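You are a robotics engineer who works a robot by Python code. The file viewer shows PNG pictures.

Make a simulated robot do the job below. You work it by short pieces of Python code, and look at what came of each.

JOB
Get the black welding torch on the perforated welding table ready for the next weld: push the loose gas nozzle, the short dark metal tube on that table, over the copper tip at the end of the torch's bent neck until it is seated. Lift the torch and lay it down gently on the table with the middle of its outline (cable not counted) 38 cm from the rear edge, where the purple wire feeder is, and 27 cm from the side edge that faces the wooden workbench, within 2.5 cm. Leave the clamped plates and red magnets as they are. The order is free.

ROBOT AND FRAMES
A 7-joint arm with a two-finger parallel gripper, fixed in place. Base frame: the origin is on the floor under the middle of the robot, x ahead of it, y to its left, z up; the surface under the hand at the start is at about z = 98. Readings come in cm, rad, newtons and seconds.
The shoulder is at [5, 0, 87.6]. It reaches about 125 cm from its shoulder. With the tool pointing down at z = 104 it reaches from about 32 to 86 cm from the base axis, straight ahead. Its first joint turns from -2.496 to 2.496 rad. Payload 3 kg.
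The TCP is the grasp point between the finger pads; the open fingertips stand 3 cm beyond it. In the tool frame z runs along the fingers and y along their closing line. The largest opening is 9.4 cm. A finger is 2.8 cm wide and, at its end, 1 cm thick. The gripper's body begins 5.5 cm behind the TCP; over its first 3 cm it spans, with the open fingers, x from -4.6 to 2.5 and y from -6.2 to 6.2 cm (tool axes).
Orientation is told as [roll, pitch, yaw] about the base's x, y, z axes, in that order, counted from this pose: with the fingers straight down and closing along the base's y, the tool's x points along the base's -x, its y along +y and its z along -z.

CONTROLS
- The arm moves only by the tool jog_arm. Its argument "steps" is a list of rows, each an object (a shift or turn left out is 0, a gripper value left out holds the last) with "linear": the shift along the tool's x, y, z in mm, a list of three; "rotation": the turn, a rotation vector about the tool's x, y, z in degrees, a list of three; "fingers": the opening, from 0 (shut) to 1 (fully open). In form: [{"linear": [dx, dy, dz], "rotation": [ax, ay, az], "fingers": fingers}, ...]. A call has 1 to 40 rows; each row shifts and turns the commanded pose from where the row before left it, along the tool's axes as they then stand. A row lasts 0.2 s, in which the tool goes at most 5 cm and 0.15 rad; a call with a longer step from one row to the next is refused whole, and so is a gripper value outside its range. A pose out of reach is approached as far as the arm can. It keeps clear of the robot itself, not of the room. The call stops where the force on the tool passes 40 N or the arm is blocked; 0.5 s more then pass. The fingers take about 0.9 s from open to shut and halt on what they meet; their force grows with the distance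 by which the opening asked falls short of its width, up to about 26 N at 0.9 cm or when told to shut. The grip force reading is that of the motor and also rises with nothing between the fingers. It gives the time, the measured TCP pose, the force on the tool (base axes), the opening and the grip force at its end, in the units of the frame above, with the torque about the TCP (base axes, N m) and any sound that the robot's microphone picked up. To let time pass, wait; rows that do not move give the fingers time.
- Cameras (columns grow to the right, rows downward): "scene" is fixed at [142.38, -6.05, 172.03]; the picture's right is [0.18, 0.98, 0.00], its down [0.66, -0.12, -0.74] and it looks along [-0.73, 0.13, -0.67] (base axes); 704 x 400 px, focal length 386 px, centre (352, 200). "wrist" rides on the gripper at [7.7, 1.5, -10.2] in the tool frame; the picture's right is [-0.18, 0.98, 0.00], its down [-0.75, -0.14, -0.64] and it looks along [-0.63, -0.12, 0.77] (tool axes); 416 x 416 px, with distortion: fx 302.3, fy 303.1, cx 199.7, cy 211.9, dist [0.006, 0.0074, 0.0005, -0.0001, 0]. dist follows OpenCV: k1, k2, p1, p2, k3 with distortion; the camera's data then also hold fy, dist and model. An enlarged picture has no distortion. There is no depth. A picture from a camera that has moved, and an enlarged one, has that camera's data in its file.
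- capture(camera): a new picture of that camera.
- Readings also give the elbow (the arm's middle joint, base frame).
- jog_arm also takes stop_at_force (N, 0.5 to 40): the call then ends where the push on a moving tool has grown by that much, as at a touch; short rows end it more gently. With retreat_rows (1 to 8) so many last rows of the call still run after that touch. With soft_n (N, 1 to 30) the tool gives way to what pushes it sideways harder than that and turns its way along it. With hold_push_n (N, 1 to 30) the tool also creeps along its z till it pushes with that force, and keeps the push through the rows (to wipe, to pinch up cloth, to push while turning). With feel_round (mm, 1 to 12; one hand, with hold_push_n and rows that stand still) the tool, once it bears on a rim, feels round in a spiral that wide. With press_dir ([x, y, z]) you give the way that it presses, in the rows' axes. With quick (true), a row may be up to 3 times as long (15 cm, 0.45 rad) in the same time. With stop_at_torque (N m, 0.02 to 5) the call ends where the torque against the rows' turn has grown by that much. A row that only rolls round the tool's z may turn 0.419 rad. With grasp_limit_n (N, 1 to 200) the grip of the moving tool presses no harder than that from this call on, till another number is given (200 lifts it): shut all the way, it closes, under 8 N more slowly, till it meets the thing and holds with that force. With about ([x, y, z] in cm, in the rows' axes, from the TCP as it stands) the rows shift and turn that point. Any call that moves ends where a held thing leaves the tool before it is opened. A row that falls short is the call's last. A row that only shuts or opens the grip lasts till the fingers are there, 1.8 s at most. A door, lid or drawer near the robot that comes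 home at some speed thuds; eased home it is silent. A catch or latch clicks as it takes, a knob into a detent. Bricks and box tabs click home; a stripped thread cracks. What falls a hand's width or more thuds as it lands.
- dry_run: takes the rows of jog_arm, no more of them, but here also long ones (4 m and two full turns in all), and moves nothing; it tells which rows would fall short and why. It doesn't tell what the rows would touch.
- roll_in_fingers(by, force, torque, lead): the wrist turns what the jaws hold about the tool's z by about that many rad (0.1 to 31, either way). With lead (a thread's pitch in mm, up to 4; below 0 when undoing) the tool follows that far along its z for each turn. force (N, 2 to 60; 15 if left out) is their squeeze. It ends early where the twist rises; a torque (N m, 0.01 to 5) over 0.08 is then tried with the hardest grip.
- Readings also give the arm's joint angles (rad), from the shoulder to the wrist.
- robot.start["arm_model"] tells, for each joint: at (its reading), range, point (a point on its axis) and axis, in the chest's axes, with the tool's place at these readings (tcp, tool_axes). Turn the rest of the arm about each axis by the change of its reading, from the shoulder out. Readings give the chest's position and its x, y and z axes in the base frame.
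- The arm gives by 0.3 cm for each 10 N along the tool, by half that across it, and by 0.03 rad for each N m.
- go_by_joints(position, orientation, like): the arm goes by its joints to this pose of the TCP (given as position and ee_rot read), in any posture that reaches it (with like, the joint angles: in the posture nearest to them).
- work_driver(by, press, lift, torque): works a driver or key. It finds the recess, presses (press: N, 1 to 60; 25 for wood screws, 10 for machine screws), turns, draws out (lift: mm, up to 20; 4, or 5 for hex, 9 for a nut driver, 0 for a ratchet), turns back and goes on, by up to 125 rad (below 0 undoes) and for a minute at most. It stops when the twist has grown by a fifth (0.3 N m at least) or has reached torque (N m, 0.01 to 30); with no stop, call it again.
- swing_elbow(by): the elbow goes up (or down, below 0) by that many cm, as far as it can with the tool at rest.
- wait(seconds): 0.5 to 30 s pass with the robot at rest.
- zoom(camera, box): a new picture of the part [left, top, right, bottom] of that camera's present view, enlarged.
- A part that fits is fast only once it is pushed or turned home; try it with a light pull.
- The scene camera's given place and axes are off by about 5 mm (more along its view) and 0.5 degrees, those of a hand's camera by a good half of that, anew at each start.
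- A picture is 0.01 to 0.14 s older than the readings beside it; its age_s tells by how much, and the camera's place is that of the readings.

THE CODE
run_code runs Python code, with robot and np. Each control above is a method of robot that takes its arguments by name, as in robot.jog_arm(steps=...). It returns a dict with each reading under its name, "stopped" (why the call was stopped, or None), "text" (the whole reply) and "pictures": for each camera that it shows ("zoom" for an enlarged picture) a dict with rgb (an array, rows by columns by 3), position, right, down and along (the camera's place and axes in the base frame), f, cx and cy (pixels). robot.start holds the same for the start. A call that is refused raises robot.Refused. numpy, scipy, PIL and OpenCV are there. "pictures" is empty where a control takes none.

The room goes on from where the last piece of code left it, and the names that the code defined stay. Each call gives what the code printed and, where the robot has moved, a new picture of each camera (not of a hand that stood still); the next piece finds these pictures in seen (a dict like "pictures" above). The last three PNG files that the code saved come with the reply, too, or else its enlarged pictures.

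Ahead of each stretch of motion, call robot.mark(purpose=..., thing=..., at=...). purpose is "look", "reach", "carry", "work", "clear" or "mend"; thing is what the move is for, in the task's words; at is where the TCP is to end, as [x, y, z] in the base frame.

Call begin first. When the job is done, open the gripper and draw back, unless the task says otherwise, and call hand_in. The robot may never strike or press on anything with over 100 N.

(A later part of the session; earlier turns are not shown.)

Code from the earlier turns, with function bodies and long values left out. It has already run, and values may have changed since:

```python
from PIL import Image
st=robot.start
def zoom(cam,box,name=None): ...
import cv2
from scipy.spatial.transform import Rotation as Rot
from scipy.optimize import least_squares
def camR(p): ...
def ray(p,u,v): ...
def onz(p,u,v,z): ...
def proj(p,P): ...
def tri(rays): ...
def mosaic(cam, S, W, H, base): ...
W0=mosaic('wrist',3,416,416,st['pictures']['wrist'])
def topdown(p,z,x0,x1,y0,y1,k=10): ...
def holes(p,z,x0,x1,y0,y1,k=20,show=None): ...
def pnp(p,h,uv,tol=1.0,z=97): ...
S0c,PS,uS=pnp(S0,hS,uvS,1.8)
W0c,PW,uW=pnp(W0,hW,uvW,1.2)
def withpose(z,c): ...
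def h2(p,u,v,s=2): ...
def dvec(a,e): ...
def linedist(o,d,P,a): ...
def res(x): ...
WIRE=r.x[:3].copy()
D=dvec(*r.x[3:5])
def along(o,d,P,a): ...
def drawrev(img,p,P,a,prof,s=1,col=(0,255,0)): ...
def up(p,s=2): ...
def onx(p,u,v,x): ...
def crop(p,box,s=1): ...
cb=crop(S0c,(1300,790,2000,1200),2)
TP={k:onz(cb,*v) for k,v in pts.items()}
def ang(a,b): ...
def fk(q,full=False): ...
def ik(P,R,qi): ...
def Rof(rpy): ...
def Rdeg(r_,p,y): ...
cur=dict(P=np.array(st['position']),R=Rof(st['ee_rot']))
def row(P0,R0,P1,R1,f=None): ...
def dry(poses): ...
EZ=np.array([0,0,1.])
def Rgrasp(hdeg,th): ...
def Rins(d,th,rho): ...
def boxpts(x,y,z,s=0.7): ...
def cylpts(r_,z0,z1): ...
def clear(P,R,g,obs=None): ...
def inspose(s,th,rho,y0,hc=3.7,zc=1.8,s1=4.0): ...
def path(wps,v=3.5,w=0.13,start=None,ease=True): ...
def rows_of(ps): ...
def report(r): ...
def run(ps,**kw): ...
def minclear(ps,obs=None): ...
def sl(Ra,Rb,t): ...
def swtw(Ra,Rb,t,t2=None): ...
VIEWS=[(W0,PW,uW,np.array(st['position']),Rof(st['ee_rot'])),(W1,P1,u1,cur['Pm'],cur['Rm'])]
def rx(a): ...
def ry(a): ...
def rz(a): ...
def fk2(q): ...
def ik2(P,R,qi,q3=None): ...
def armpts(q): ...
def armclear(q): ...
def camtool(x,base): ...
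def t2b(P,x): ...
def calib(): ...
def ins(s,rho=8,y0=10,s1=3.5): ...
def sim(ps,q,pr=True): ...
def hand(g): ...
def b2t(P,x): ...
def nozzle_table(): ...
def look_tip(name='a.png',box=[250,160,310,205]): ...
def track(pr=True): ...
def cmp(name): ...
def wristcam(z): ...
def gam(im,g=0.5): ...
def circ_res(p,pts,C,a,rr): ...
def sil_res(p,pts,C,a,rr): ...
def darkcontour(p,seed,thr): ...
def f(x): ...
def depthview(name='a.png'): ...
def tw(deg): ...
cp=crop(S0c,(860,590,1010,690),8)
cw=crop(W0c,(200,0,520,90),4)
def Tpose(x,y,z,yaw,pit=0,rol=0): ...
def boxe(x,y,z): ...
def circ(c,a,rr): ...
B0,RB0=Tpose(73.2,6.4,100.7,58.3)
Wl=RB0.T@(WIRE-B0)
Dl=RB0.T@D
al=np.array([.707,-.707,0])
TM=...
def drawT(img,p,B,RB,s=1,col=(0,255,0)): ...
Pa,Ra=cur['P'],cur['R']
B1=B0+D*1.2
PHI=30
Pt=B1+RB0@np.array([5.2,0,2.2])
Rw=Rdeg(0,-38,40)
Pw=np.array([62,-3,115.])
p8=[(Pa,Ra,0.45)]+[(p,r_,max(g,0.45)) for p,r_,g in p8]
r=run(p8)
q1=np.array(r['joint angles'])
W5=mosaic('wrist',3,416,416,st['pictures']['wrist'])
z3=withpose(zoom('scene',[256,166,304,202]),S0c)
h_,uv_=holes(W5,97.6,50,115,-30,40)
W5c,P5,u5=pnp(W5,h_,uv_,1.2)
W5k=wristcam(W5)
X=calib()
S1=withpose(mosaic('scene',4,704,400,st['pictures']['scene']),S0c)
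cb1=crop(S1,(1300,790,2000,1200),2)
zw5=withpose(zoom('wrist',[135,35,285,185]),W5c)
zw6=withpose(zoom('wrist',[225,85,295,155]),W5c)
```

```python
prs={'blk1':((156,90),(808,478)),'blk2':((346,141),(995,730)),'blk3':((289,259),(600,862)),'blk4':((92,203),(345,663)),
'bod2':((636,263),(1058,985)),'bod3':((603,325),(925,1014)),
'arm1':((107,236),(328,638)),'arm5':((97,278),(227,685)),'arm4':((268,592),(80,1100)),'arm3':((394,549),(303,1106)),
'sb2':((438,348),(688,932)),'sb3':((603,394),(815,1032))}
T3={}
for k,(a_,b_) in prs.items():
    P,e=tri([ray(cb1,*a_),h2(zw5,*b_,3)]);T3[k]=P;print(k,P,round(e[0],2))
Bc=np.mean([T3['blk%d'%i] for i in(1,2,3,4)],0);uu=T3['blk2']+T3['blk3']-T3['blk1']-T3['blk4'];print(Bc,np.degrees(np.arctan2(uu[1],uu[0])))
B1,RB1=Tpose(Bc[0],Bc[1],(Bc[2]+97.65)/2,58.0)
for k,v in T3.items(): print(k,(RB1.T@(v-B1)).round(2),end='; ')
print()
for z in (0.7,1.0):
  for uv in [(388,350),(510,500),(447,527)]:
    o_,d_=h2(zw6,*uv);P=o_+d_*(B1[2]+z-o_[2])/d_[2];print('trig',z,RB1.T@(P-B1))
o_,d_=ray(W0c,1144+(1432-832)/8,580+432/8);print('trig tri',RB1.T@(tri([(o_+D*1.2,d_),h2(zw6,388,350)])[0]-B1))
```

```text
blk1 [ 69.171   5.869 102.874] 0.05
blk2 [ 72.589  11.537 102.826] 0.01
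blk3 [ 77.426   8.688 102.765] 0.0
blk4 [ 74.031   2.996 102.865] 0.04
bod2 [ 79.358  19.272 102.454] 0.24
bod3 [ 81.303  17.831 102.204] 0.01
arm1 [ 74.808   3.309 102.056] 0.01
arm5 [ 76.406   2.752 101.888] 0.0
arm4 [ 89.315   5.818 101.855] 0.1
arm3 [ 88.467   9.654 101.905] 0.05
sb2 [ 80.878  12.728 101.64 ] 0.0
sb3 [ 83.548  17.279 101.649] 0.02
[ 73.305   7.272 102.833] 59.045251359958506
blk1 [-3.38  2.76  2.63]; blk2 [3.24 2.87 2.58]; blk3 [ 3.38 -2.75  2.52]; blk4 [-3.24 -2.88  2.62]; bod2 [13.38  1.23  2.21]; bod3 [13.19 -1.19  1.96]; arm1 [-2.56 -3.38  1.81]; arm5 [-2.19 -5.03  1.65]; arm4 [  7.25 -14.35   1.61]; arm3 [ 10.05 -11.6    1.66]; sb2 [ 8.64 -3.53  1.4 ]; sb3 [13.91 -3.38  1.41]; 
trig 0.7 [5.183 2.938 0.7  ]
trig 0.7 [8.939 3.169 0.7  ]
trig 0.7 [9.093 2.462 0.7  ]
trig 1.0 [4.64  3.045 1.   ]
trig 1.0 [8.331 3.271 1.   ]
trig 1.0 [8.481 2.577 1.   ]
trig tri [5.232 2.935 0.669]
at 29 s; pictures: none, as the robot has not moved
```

```python
def L1(P): return (RB1.T@(P-B1)).round(2)
def onz3(p,u,v,z,s):
    o_,d_=h2(p,u,v,s);return o_+d_*(z-o_[2])/d_[2]
print('crotch',L1(onz(cb1,265,278,101.95)),'rear edge wrist',L1(onz3(zw5,525,820,101.9,3)),L1(onz3(zw5,305,1103,101.9,3)),'scene',L1(onz(cb1,394,548,101.9)))
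print('front edge',L1(onz(cb1,97,279,101.95)),L1(onz(cb1,267,591,101.9)))
print('flange',L1(onz(cb1,357,649,100.2)),'nut',L1(onz(cb1,861,421,99.9)))
e0=onz(cb1,265,278,101.95);e1=onz(cb1,394,548,101.9);f0=onz(cb1,97,279,101.95);f1=onz(cb1,267,591,101.9)
de=(e1-e0)/np.linalg.norm(e1-e0);df=(f1-f0)/np.linalg.norm(f1-f0);da=de+df;da[2]=0;da/=np.linalg.norm(da);HA=np.degrees(np.arctan2(da[1],da[0]));dc=np.cross(EZ,da)
print(HA,np.degrees(np.arctan2(de[1],de[0])),np.degrees(np.arctan2(df[1],df[0])))
def graspT(phi,t0=0.85,zlow=98.65):
    ph=np.radians(phi);R=Rdeg(0,-phi,HA)
    tl=t0+(102.9-zlow)*np.tan(ph)
    pe=e0+de*3.0;pf=f0+df*((pe-f0)@da)/(df@da);mid=(pe+pf)/2
    low=mid+da*(tl-3.0);low[2]=zlow
    return low-R@np.array([1.4,0,3.0]),R,(pe-pf)@dc
for phi in (26,30,33,36):
    Pt,Rt,w=graspT(phi);print(phi,Pt,L1(Pt),w)
    for beta in (8,14):
        Q=rz(np.radians(beta-58));aim=B1+RB1@np.array([-4.5,-2.5,0]);Pf=np.array([92,6.5,aim[2]])+Q@(Pt-aim)
        q,e=ik2(t2b(Pf,X),Q@Rt,np.array([-.1,.3,0,.1,0,.5,0.5]));print('   ',beta,Pf,q.round(2),round(e,2),dry([(Pt,Rt),(t2b(Pf,X)+EZ*5,Q@Rt),(t2b(Pf,X)-EZ*.3,Q@Rt)])[:110])
```

```text
crotch [ 2.72 -3.07  1.71] rear edge wrist [ 3.2  -3.69  1.66] [ 10.05 -11.49   1.66] scene [ 10.02 -11.61   1.66]
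front edge [-2.15 -5.12  1.71] [  7.17 -14.45   1.66]
flange [  9.87 -14.16  -0.04] nut [21.36  0.12 -0.34]
10.73826182042755 8.497206505267028 12.979311044649734
26 [ 80.62    6.079 101.96 ] [ 2.86 -6.84  1.72] 4.666456394433232
    8 [ 99.896   3.231 101.96 ] [-0.11  0.49 -0.02 -0.09 -0.33  0.56  0.74] 1.76 would fall short: row 2, 3 (row 2: the arm can't take that pose from this posture; short by 3.0 cm and 0.122 r
    14 [100.195   4.074 101.96 ] [-0.11  0.49 -0.02 -0.09 -0.29  0.55  0.64] 1.47 would fall short: row 2, 3 (row 2: the arm can't take that pose from this posture; short by 2.8 cm and 0.105 r
30 [ 80.767   6.107 101.948] [ 2.97 -6.95  1.71] 4.666456394433232
    8 [100.013   3.136 101.948] [-0.12  0.49 -0.02 -0.09 -0.38  0.54  0.75] 0.9 would fall short: row 2, 3 (row 2: the arm can't take that pose from this posture; short by 2.0 cm and 0.087 r
    14 [100.32    3.992 101.948] [-0.12  0.49 -0.02 -0.09 -0.34  0.53  0.66] 0.54 would fall short: row 2, 3 (row 2: the arm can't take that pose from this posture; short by 1.7 cm and 0.07 ra
33 [ 80.899   6.132 101.929] [ 3.06 -7.04  1.69] 4.666456394433232
    8 [100.116   3.051 101.929] [-0.13  0.49 -0.02 -0.09 -0.42  0.53  0.76] 0.28 would fall short: row 2, 3 (row 2: the arm can't take that pose from this posture; short by 1.4 cm and 0.052 r
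    14 [100.432   3.918 101.929] [-0.14  0.47 -0.01 -0.04 -0.38  0.49  0.7 ] 0.0 would fall short: row 2, 3 (row 2: the arm can't take that pose from this posture; short by 1.0 cm and 0.035 r
36 [ 81.053   6.161 101.9  ] [ 3.16 -7.16  1.66] 4.666456394433232
    8 [100.238   2.952 101.9  ] [-0.16  0.46 -0.01 -0.02 -0.46  0.48  0.83] 0.0 would fall short: row 2 (row 2: the arm can't take that pose from this posture; short by 0.7 cm and 0.035 rad;
    14 [100.564   3.832 101.9  ] [-0.12  0.44 -0.03  0.02 -0.42  0.44  0.77] 0.0 would fall short: row 2 (row 2: the arm can't take that pose from this posture; short by 0.3 cm and 0.017 rad;
at 29 s; pictures: scene, wrist
```

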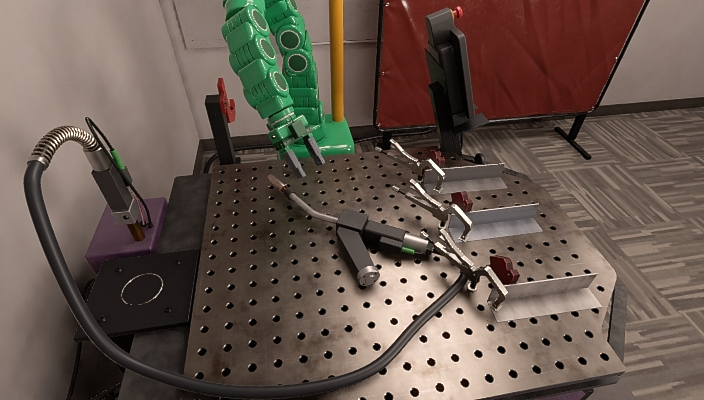

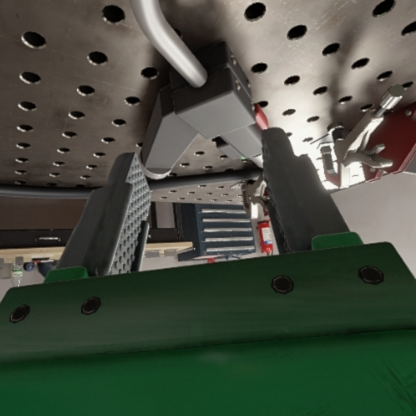

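```python
PHI=38
Pt_,Rt_,w=graspT(PHI,t0=0.75,zlow=98.7);Pt=t2b(Pt_,X);Rt=rz(X[9])@Rt_
def armbox():
    o=[]
    for t in np.linspace(0,1,25):
        a_=e0+(e1-e0)*t;b_=f0+(f1-f0)*t
        for s in np.linspace(0,1,10): o.append(a_+(b_-a_)*s)
        for z in np.linspace(0,3.4,8): o+= [a_-EZ*z,b_-EZ*z]
    return (np.array(o)-B1)@RB1
TL=dict(block=boxpts((-3.4,3.4),(-2.95,2.95),(-2.6,2.65),.3),body=np.r_[boxpts((3.4,14),(-2,2),(-2.2,2.15),.4),boxpts((8.4,14.1),(-3.8,-2),(-1.5,1.5),.4)],arm=armbox(),neck=boxpts((-12,-3.4),(-.9,.9),(-.9,1.1),.4))
TO={k:B1+v@RB1.T for k,v in TL.items()}
for back in (6,3,0): print(back,clear(Pt_-Rt_[:,2]*back,Rt_,5.8,TO))
robot.mark(purpose='reach',thing='welding torch',at=[float(x) for x in Pt])
p9=path([(Pt-Rt[:,2]*11+np.array([-1,-0.5,0]),sl(cur['R'],Rt,0.85),0.62),(Pt-Rt[:,2]*6,Rt,0.62)],v=3)
print(minclear(p9,TO))
r=run(p9);q1=np.array(r['joint angles'])
W6=mosaic('wrist',3,416,416,st['pictures']['wrist']);W6k=wristcam(W6)
im=gam(W6['rgb'],.7)
def poly(img,p,P,col,s=1):
    uv=(proj(p,np.array(P))+.5)*s-.5;cv2.polylines(img,[np.round(uv*16).astype(np.int32)],False,col,1,cv2.LINE_AA,4)
poly(im,W6k,[e0,e1,f1,f0],(0,255,0))
for sg in(1,-1):
    for e in boxe((-1.4,1.4),(sg*2.9,sg*3.9),(-2,3)): poly(im,W6k,Pt_+e@Rt_.T,(255,0,255))
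Image.fromarray(im[100:850,200:1100]).save('a.png')
```

```text
6 {'f': {'table': 5.8, 'block': 0.6, 'body': 1.1, 'arm': 1.6, 'neck': 6.5}, 'body': {'table': 11.8, 'block': 6.6, 'body': 7.6, 'arm': 8.5, 'neck': 8.1}, 'cam': {'table': 9.8, 'block': 7.1, 'body': 11.3, 'arm': 12.5, 'neck': 7.7}, 'wrist': {'table': 16.2, 'block': 11.3, 'body': 14.3, 'arm': 14.9, 'neck': 12.6}}
3 {'f': {'table': 3.5, 'block': 0.4, 'body': 0.8, 'arm': 0.6, 'neck': 6.4}, 'body': {'table': 9.5, 'block': 4.2, 'body': 4.9, 'arm': 5.6, 'neck': 6.0}, 'cam': {'table': 7.5, 'block': 4.2, 'body': 8.5, 'arm': 9.6, 'neck': 5.1}, 'wrist': {'table': 13.9, 'block': 8.7, 'body': 11.5, 'arm': 11.9, 'neck': 10.2}}
0 {'f': {'table': 1.1, 'block': 0.3, 'body': 0.5, 'arm': 0.5, 'neck': 6.4}, 'body': {'table': 7.1, 'block': 1.8, 'body': 2.3, 'arm': 2.8, 'neck': 5.0}, 'cam': {'table': 5.1, 'block': 1.2, 'body': 5.9, 'arm': 6.9, 'neck': 2.4}, 'wrist': {'table': 11.5, 'block': 6.2, 'body': 8.7, 'arm': 8.9, 'neck': 7.8}}
{'f-table': 6.1, 'f-block': 0.8, 'f-body': 1.3, 'f-arm': 1.8, 'f-neck': 6.4, 'body-table': 12.1, 'body-block': 6.8, 'body-body': 7.9, 'body-arm': 8.8, 'body-neck': 8.3, 'cam-table': 10.1, 'cam-block': 7.5, 'cam-body': 11.7, 'cam-arm': 12.9, 'cam-neck': 8.1, 'wrist-table': 16.5, 'wrist-block': 11.5, 'wrist-body': 14.6, 'wrist-arm': 15.2, 'wrist-neck': 12.9}
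{'stopped': None, 'time': 30.9, 'position': [77.31, 5.54, 107.04], 'ee_rot': [0.002, -0.662, 0.186], 'contact_force': [-0.1, 0.3, -0.8], 'wrist_torque': [-0.01, 0.0, -0.02], 'opening': 6.0, 'gripper_force': 0.1, 'joint angles': [-0.002, 0.141, -0.049, 0.426, 0.445, 0.127, -0.476]}
{"joints allow a turn about the tool's z of": [3.84, -3.316]}
err [0.205 0.018 0.16 ] [ 0.076  0.086 -0.075]
at 31 s; pictures: scene, wrist, a.png
```

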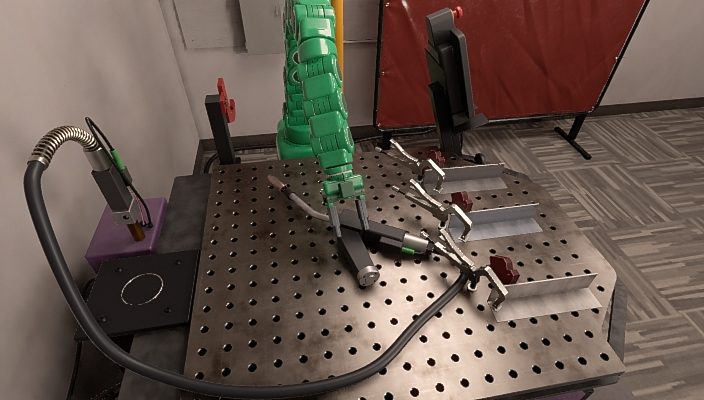

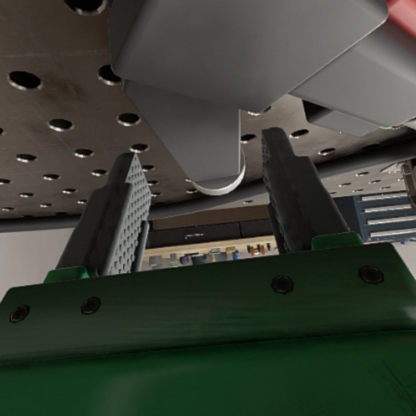

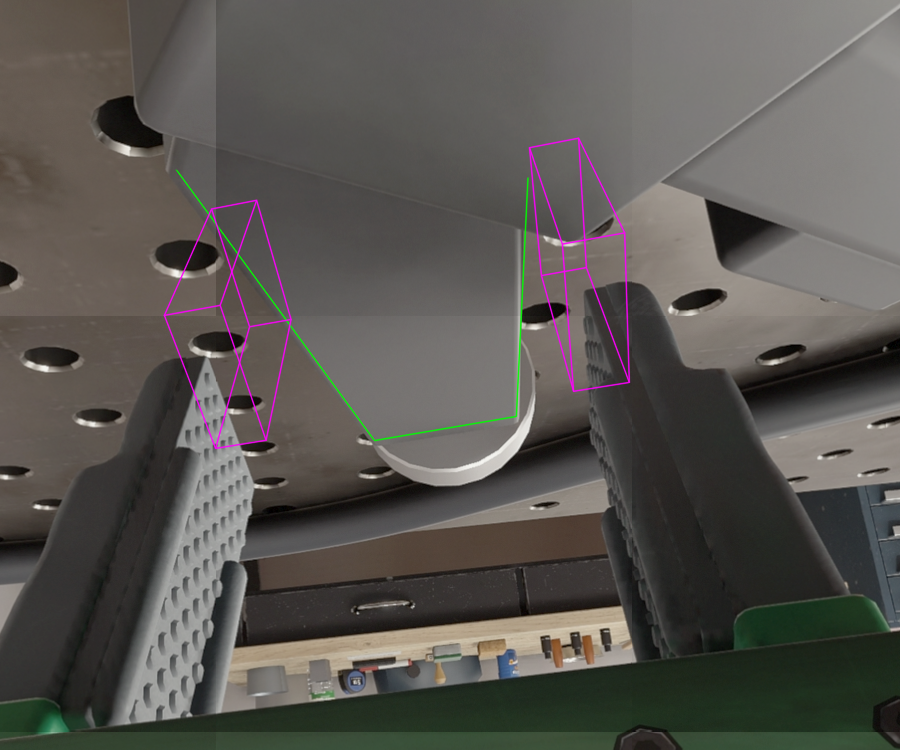

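```python
cur.update(P=cur['Pm'],R=cur['Rm'])
Pt2=Pt-dc*0.05+da*0.08
r=run(path([(Pt2,Rt,0.62)],v=1.2),stop_at_force=6)
if not r['stopped']:
    Pgr,Rgr=cur['Pm'].copy(),cur['Rm'].copy()
    r=run([(cur['P'],cur['R'],0.0)])
q1=np.array(r['joint angles'])
z4=withpose(zoom('scene',[310,190,480,300]),S0c);Image.fromarray(gam(up(z4),.7)).save('a.png')
```

```text
{'stopped': None, 'time': 33.9, 'position': [80.71, 6.15, 101.98], 'ee_rot': [0.002, -0.66, 0.185], 'contact_force': [-0.7, 0.8, 0.1], 'wrist_torque': [0.01, 0.01, -0.01], 'opening': 6.0, 'gripper_force': 0.0, 'joint angles': [-0.017, 0.183, -0.038, 0.41, 0.438, 0.106, -0.48]}
{"joints allow a turn about the tool's z of": [3.84, -3.316]}
err [-0.111 -0.03  -0.172] [ 0.055  0.198 -0.132]
{'stopped': None, 'time': 34.9, 'position': [80.71, 6.15, 101.99], 'ee_rot': [-0.003, -0.664, 0.189], 'contact_force': [0.0, -3.6, 1.1], 'wrist_torque': [-0.07, 0.07, -0.31], 'opening': 5.26, 'gripper_force': 26.6, 'joint angles': [-0.017, 0.183, -0.04, 0.41, 0.438, 0.103, -0.48]}
{'mean force': [-0.52, -0.97, 0.43], "joints allow a turn about the tool's z of": [3.84, -3.316]}
err [-0.111 -0.03  -0.162] [-0.125 -0.069 -0.079]
at 35 s; pictures: scene, wrist, a.png
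```

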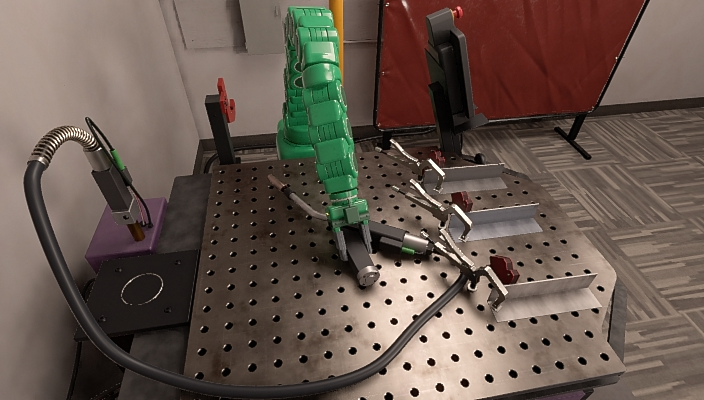

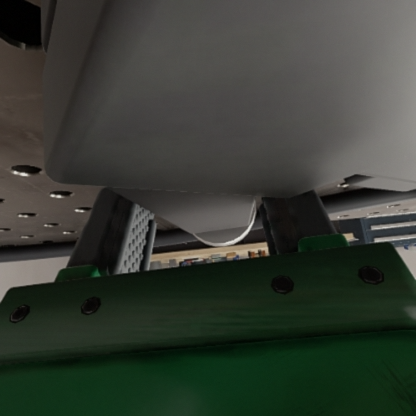

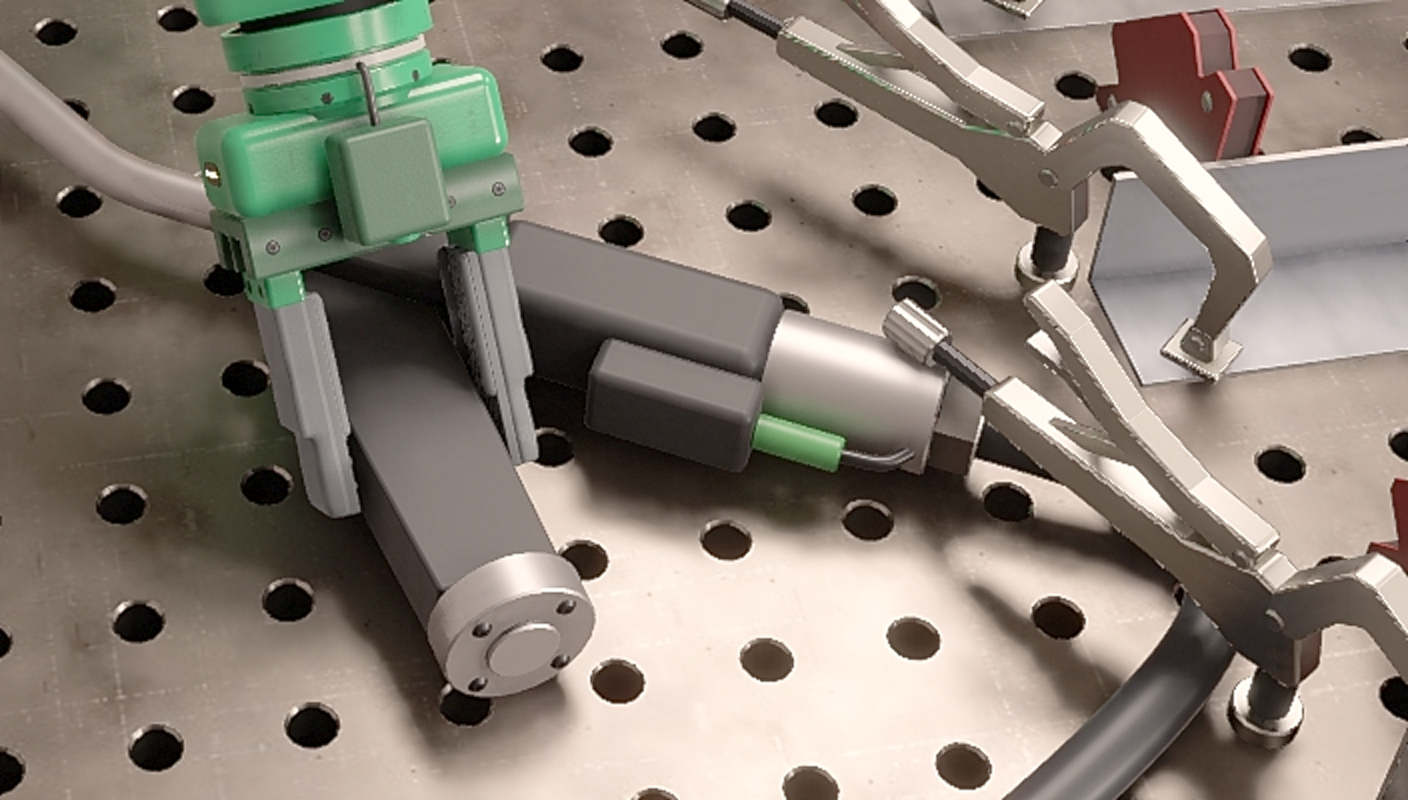

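```python
Wg=robot.capture(camera='wrist')['pictures']['wrist']
Pa,Ra=cur['P'].copy(),cur['R'].copy()
robot.mark(purpose='carry',thing='welding torch',at=[70.,-25.,105.])
p10=path([(Pa+[0,-0.15,0.55],Ra),(Pa+[-0.2,-2,0.8],Ra),(Pa+[-0.6,-5,1.6],rz(np.radians(-3))@Ra)],v=0.7)
p10+=[p10[-1]]*2
r=run(p10,stop_at_force=30);q1=np.array(r['joint angles'])
z4=withpose(zoom('scene',[250,160,500,320]),S0c);Image.fromarray(gam(up(z4),.7)).save('a.png')
```

```text
{'stopped': None, 'time': 37.9, 'position': [80.19, 1.42, 103.38], 'ee_rot': [-0.005, -0.66, 0.157], 'contact_force': [-0.7, 5.2, -7.1], 'wrist_torque': [-0.21, 0.15, 0.53], 'opening': 4.83, 'gripper_force': 25.8, 'joint angles': [0.038, 0.175, -0.019, 0.412, 0.403, 0.113, -0.501]}
{'mean force': [-0.81, 4.61, -7.65], "joints allow a turn about the tool's z of": [3.84, -3.316]}
err [-0.031  0.24  -0.372] [-0.251  0.15   1.017]
at 38 s; pictures: scene, wrist, a.png
```

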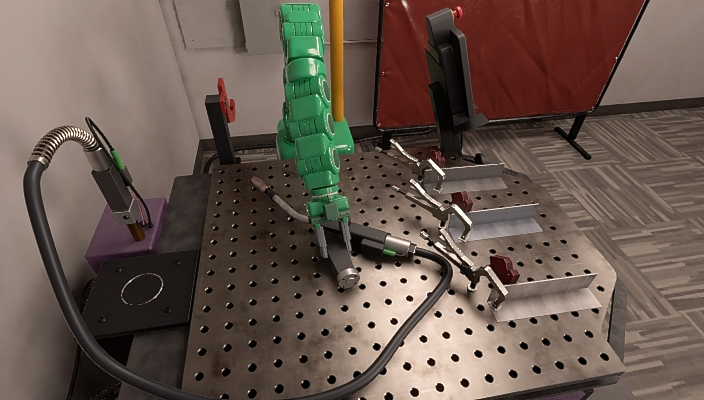

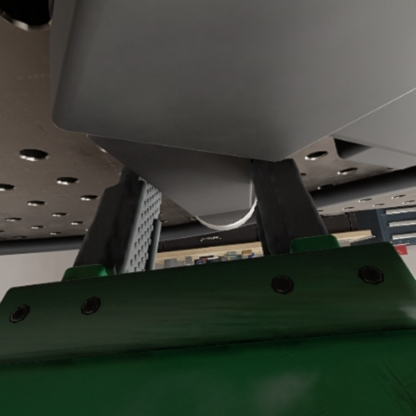

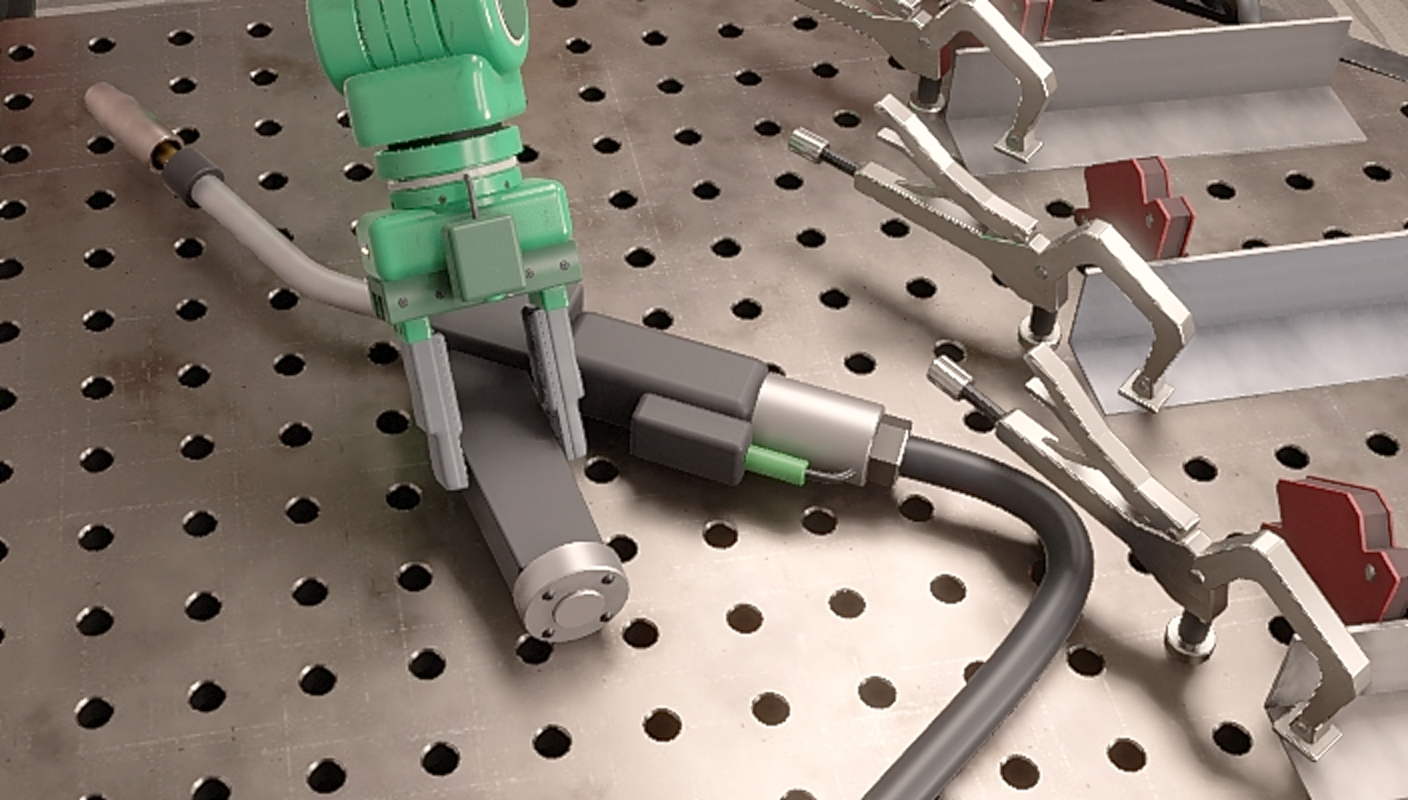

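```python
W7=wristcam(mosaic('wrist',3,416,416,st['pictures']['wrist']))
Image.fromarray(gam(W7['rgb'][:850],.55)).save('a.png')
z5=withpose(zoom('scene',[300,205,430,300]),S0c);Image.fromarray(gam(up(z5),.6)).save('b.png')
z6=withpose(zoom('scene',[310,215,366,265]),S0c);Image.fromarray(gam(up(z6),.5)).save('c.png')
```

```text
at 38 s; pictures: a.png, b.png, c.png
```

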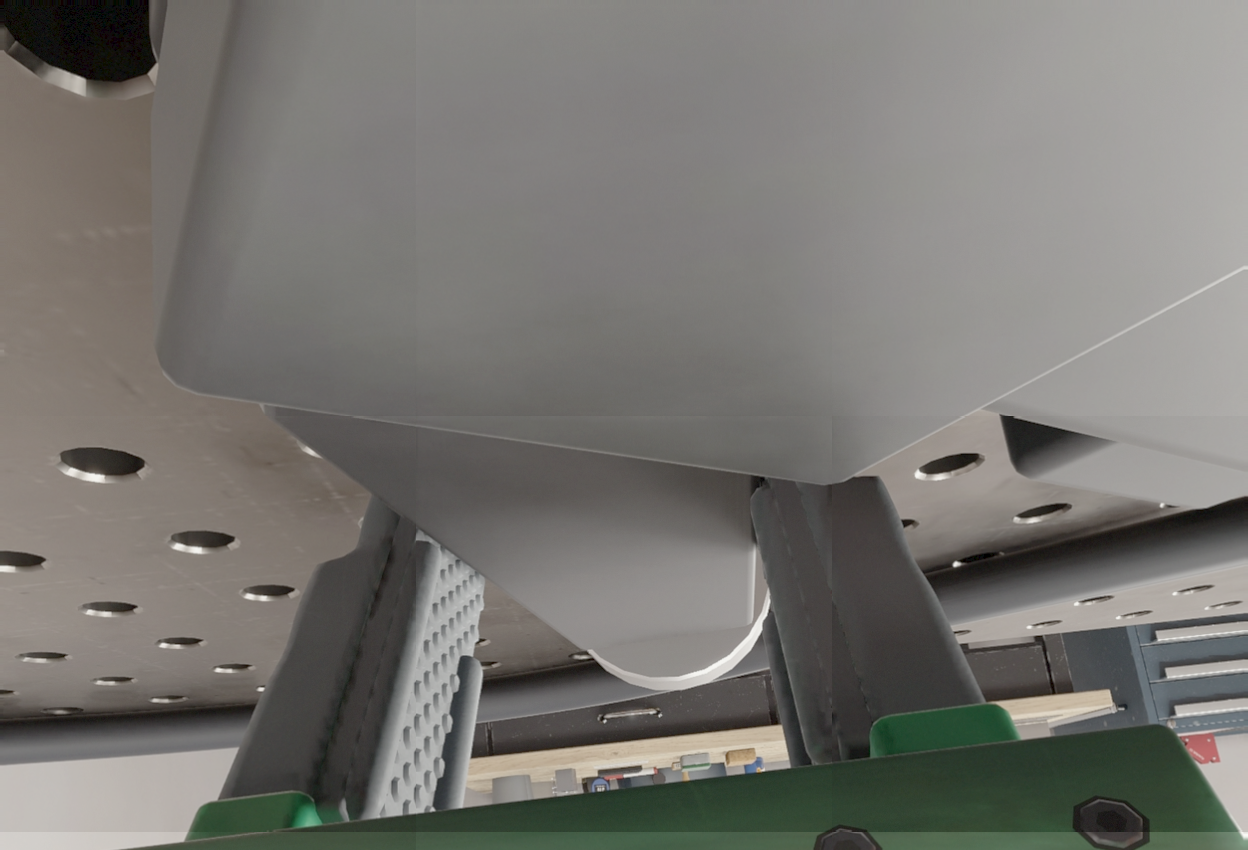

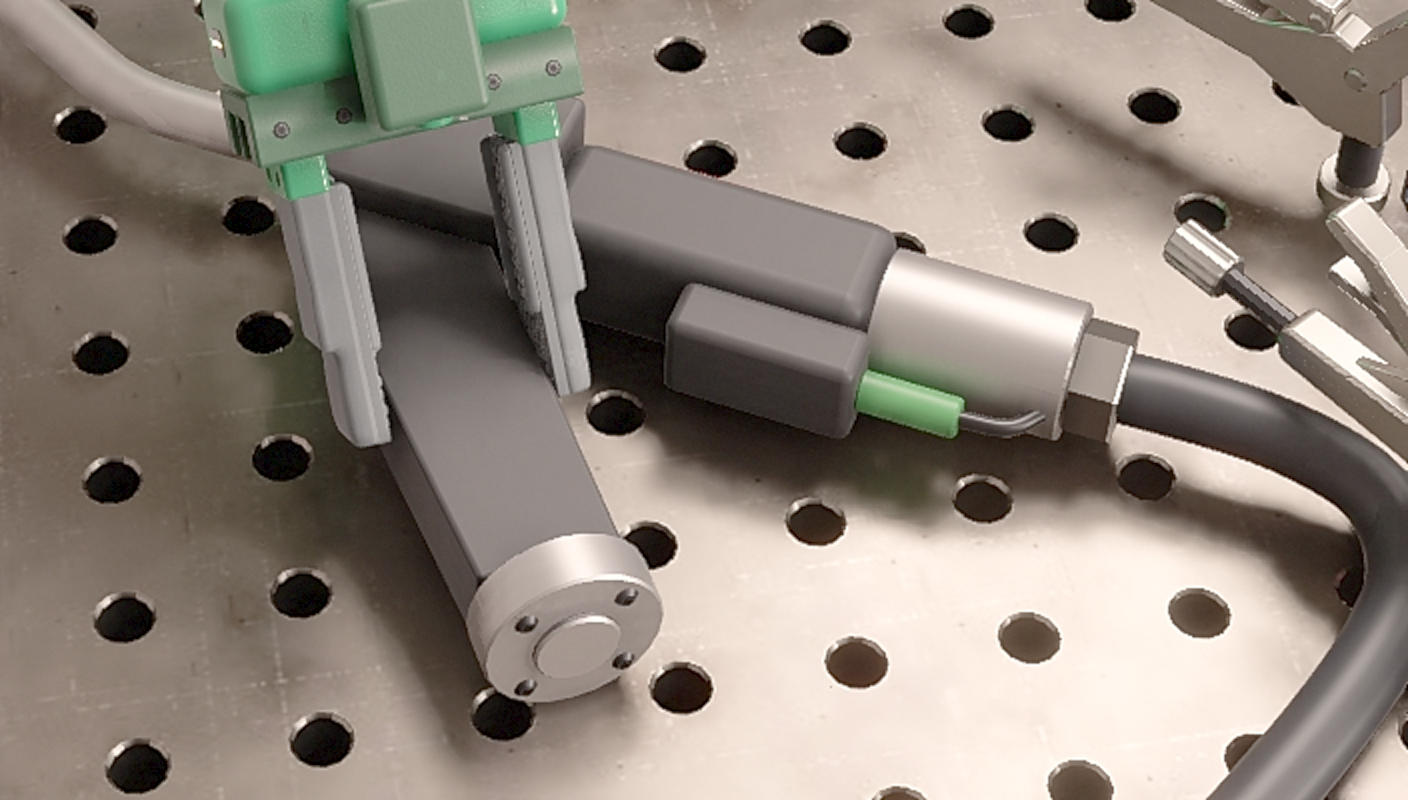

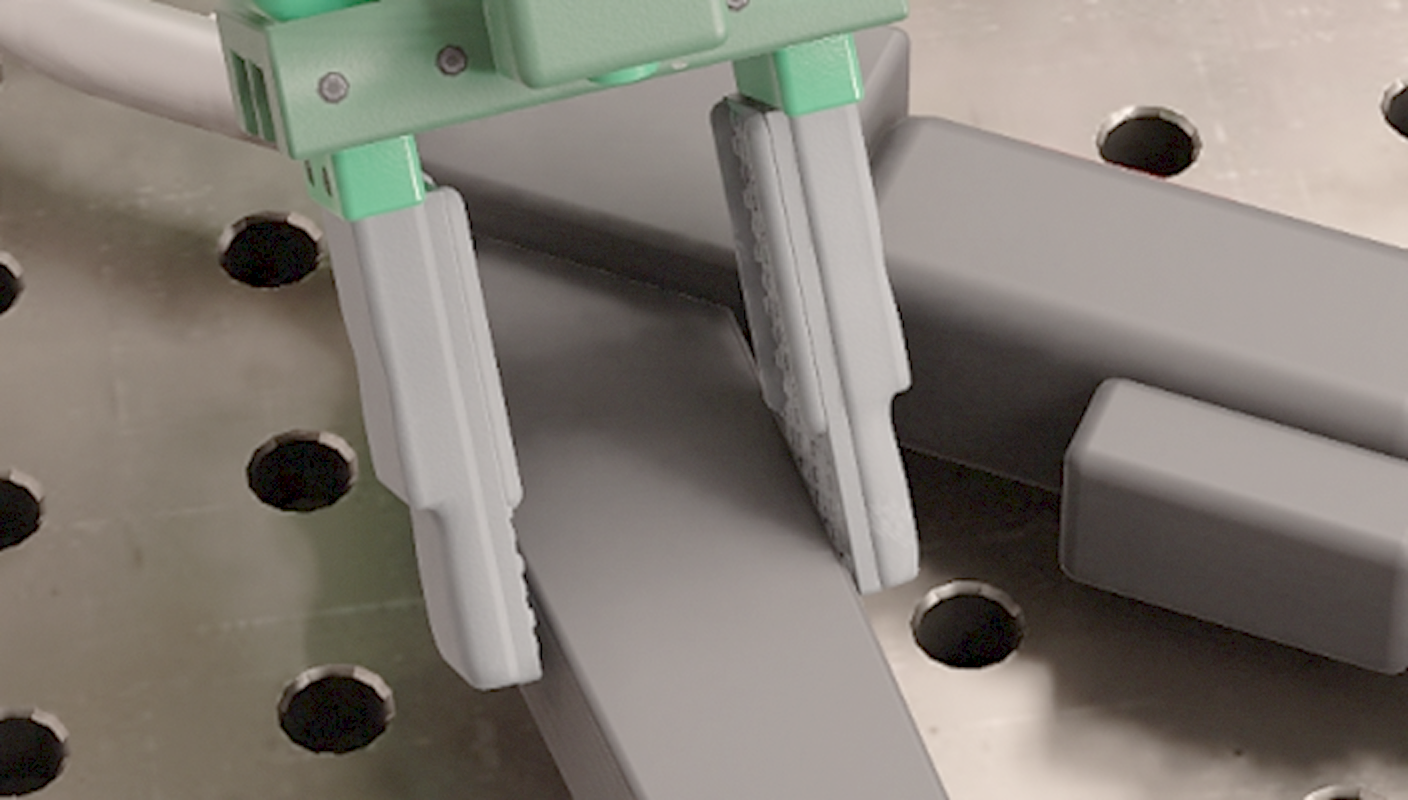

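```python
ML={k:RB1.T@(v-B1) for k,v in T3.items()}
# flange holes from the resting picture
fc=onz(cb1,357,649,100.15);fn=dvec(np.radians(13),0)
for k,uv in dict(h1=(316,633),h2=(409,607),h3=(403,667),h4=(311,692)).items():
    o_,d_=ray(cb1,*uv);ML[k]=RB1.T@(o_+d_*((fc-o_)@fn)/(d_@fn)-B1)
ML['green']=RB1.T@(onz(cb1,710,440,100.0)-B1)
ML['sb1']=RB1.T@(onz(cb1,456,314,101.65)-B1)
ML['crotch']=RB1.T@(e0-B1)
# collar rear centre and nozzle front from the picture after release
zrel=withpose(dict(z3),S0c)
ML['colr']=RB1.T@(onz3(z3,968,660,100.66,2)-B1);ML['nfront']=RB1.T@(onz3(z3,483,247,100.82,2)-B1)
print({k:v.round(2).tolist() for k,v in ML.items()})
def fitT(obs,B,RB,prior=None):
    def f(x):
        R=Rot.from_rotvec(x[3:]).as_matrix()@RB;o=[]
        for k,(oo,d),w in obs: o+=list(w*np.cross(B+x[:3]+R@ML[k]-oo,d))
        if prior is not None:o+=list(x*prior)
        return o
    s=least_squares(f,np.zeros(6));R=Rot.from_rotvec(s.x[3:]).as_matrix()@RB
    print('fit',B+s.x[:3],np.degrees(Rot.from_matrix(R).as_euler('xyz')),'maxres',np.abs(s.fun).max().round(2));return B+s.x[:3],R
ob=[(k,h2(z5,*uv),1) for k,uv in dict(h1=(525,623),h2=(627,596),h3=(624,661),h4=(525,688),green=(959,417),sb1=(691,284),sb2=(673,322),sb3=(848,367),blk2=(582,101),crotch=(493,246),arm4=(478,578)).items()]
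ob+=[(k,h2(z4,*uv),0.7) for k,uv in dict(colr=(202,186),nfront=(98,96)).items()]
ob+=[(k,ray(W7,*uv),1) for k,uv in dict(blk4=(172,382),blk3=(838,483),sb2=(1022,472),arm4=(592,650),arm3=(753,622)).items()]
B2,RB2=fitT(ob,B1,RB1)
def inhand(B,RB,P,R): return R.T@(t2b(B,X)-P),R.T@rz(X[9])@RB
ha,hb=inhand(B1,RB1,Pgr,Rgr),inhand(B2,RB2,cur['Pm'],cur['Rm'])
print('TCP in torch frame',-ha[1].T@ha[0],-hb[1].T@hb[0],'rot',np.degrees(Rot.from_matrix(ha[1].T@hb[1]).as_rotvec()))
LOW=np.array([[-3.3,2.9,-2.6],[3.3,2.9,-2.6],[3.3,-2.9,-2.6],[-3.3,-2.9,-2.6],[9.5,-13.7,-2.6],[19.8,0,-2.35]])
print('low',(B2+LOW@RB2.T)[:,2]-97.6)
```

```text
{'blk1': [-3.38, 2.76, 2.63], 'blk2': [3.24, 2.87, 2.58], 'blk3': [3.38, -2.75, 2.52], 'blk4': [-3.24, -2.88, 2.62], 'bod2': [13.38, 1.23, 2.21], 'bod3': [13.19, -1.19, 1.96], 'arm1': [-2.56, -3.38, 1.81], 'arm5': [-2.19, -5.03, 1.65], 'arm4': [7.25, -14.35, 1.61], 'arm3': [10.05, -11.6, 1.66], 'sb2': [8.64, -3.53, 1.4], 'sb3': [13.91, -3.38, 1.41], 'h1': [8.91, -15.08, 1.35], 'h2': [10.99, -13.0, 1.06], 'h3': [10.97, -13.02, -1.77], 'h4': [8.86, -15.12, -1.4], 'green': [17.23, -2.5, -0.24], 'sb1': [8.71, -1.97, 1.41], 'crotch': [2.72, -3.07, 1.71], 'colr': [-20.13, 4.18, 0.42], 'nfront': [-30.05, 8.99, 0.58]}
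fit [ 73.281   2.546 100.299] [-0.253 -0.036 58.144] maxres 0.14
TCP in torch frame [ 3.084 -7.16   1.512] [ 2.8   -6.755  2.823] rot [-0.042 -0.277  1.994]
low [0.084 0.089 0.114 0.11  0.166 0.362]
at 38 s; pictures: none, as the robot has not moved
```

```python
rel=np.array([2.8,-6.755,2.823])+1.72*(RB2.T@cur['Rm'][:,2])
Pn=t2b(B2+RB2@rel,X)+da*0.05;Rn=Rdeg(0,-PHI,10.4)
corner=t2b(B2+RB2@np.array([3.5,-3.05,2.65]),X);print('corner in tool new',Rn.T@(corner-Pn),'first',Rgr.T@(t2b(B1+RB1@np.array([3.5,-3.05,2.65]),X)-Pgr))
for k in('crotch','arm3','arm5','arm4'):print(k,Rn.T@(t2b(B2+RB2@ML[k],X)-Pn))
robot.mark(purpose='mend',thing='welding torch',at=[float(x) for x in Pn])
bias=np.array([-0.1,-0.03,-0.16])
Pc,Rc=cur['P'],cur['R']
P_un=cur['Pm']-bias
ps=[(P_un,cur['Rm'],0.0),(P_un,cur['Rm'],0.6)]
ps+=path([(Pn-bias,Rn,0.6)],v=0.8,start=(P_un,cur['Rm'],0.6))
r=run(ps,stop_at_force=15)
print('at',RB2.T@(b2t(cur['Pm'],X)-B2))
if not r['stopped']:
    r=run([(cur['P'],cur['R'],0.0)])
    Pgr,Rgr=cur['Pm'].copy(),cur['Rm'].copy()
z6=withpose(zoom('scene',[310,215,366,265]),S0c);Image.fromarray(gam(up(z6),.5)).save('c.png')
```

```text
corner in tool new [ 1.942  3.039 -3.002] first [ 1.473  3.09  -2.577]
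crotch [ 2.92   2.447 -2.571]
arm3 [-5.938  2.154  4.353]
arm5 [ 4.411 -2.506 -3.664]
arm4 [-6.037 -1.773  4.481]
{'stopped': None, 'time': 39.9, 'position': [81.3, 1.81, 101.93], 'ee_rot': [0.0, -0.662, 0.182], 'contact_force': [0.0, 1.0, 0.7], 'wrist_torque': [0.0, 0.04, 0.0], 'opening': 5.63, 'gripper_force': 0.0, 'joint angles': [0.021, 0.187, 0.0, 0.405, 0.389, 0.11, -0.532]}
{"joints allow a turn about the tool's z of": [3.84, -3.142]}
err [-0.082  0.193 -0.251] [-0.013  0.069  0.028]
at [ 3.716 -7.487  1.369]
{'stopped': None, 'time': 40.9, 'position': [81.36, 1.71, 102.0], 'ee_rot': [0.001, -0.662, 0.182], 'contact_force': [0.6, 0.6, 0.3], 'wrist_torque': [0.02, -0.11, -0.02], 'opening': 5.25, 'gripper_force': 26.0, 'joint angles': [0.021, 0.188, 0.002, 0.405, 0.387, 0.112, -0.534]}
{'mean force': [0.38, -0.63, 0.71], "joints allow a turn about the tool's z of": [3.84, -3.142]}
err [-0.022  0.093 -0.181] [0.032 0.077 0.063]
at 41 s; pictures: scene, wrist, c.png
```

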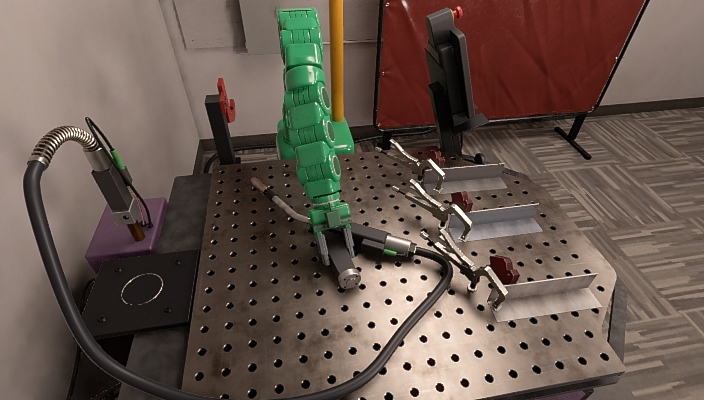

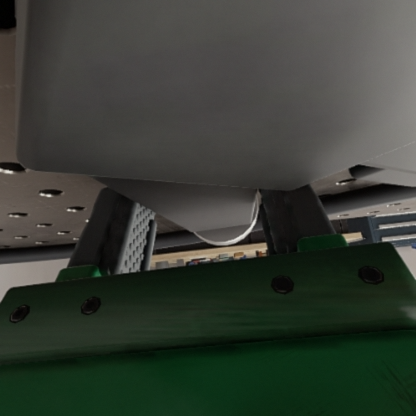

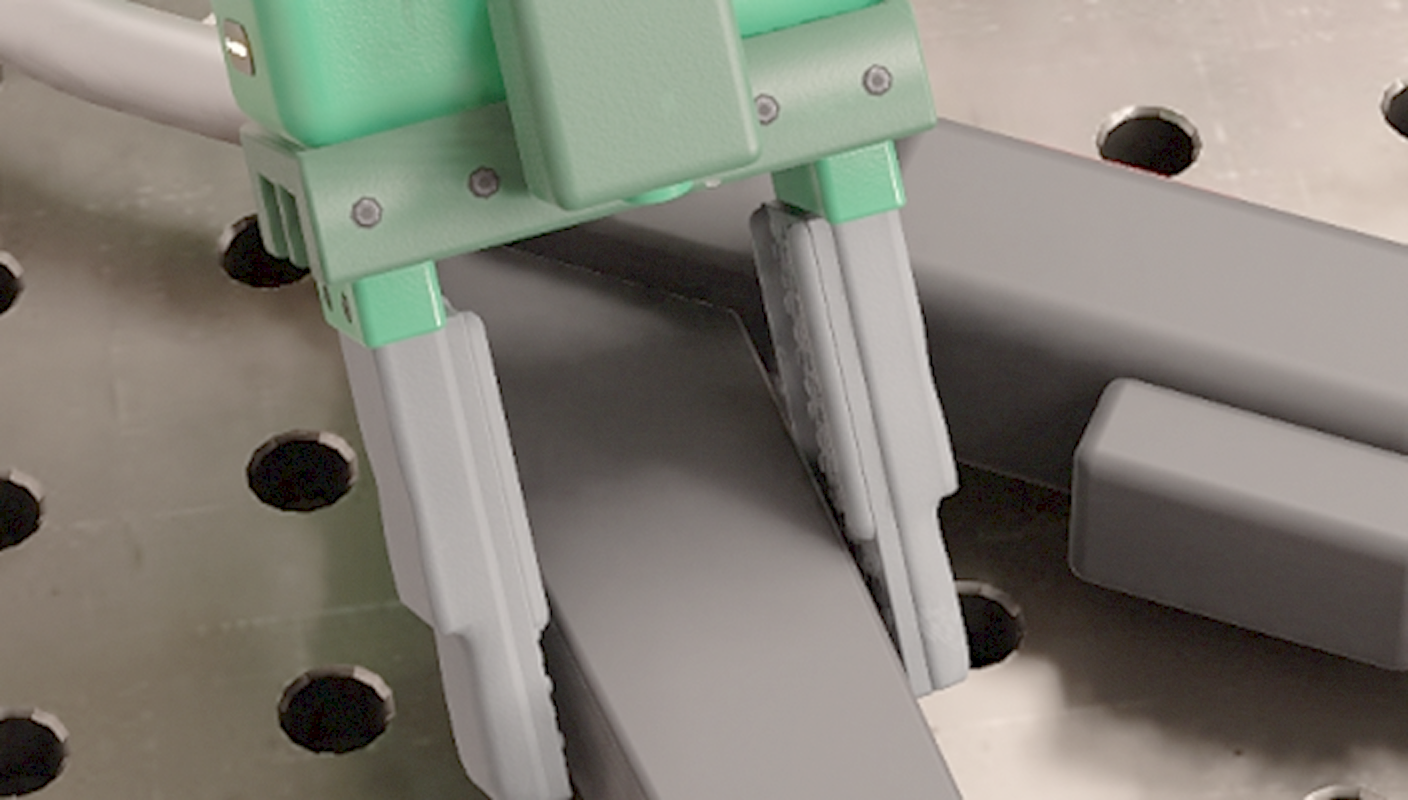

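```python
ct=camtool(X,W0)
def tri_f(obs):
    rays=[]
    for g,sg,uv in obs:
        o_,d_=ray(ct,*uv);o_=o_.copy();d_=d_.copy();o_[1]=sg*o_[1]-g/2;d_[1]*=sg;rays.append((o_,d_))
    return tri(rays)
print('tip corner',tri_f([(9.42,-1,(307,473)),(9.42,1,(895,372)),(5.71,-1,(414,455)),(5.71,1,(775,392))]))
print('near rib end',tri_f([(9.42,-1,(283,569)),(9.42,1,(926,463)),(5.71,-1,(404,549)),(5.71,1,(785,487))]))
print('far rib end',tri_f([(9.42,-1,(343,682)),(9.42,1,(918,597)),(5.71,-1,(454,665)),(5.71,1,(792,617))]))
Image.fromarray(np.hstack([gam(crop(W0,(120,450,400,860),2.5)['rgb'],.7),gam(crop(W0,(860,350,1160,760),2.5)['rgb'],.7)])).save('a.png')
```

```text
tip corner (array([1.261, 0.097, 3.   ]), [0.0098042385869145, 0.01103001170948814, 0.011656151634641197, 0.01447783965472709])
near rib end (array([ 1.114, -0.131,  0.441]), [0.030582503920444707, 0.03768557128266593, 0.01637889073948788, 0.013481079136779177])
far rib end (array([-1.258, -0.141,  0.529]), [0.0310730884717619, 0.047787439372348084, 0.027388407391335707, 0.007623069577025699])
at 41 s; pictures: a.png
```

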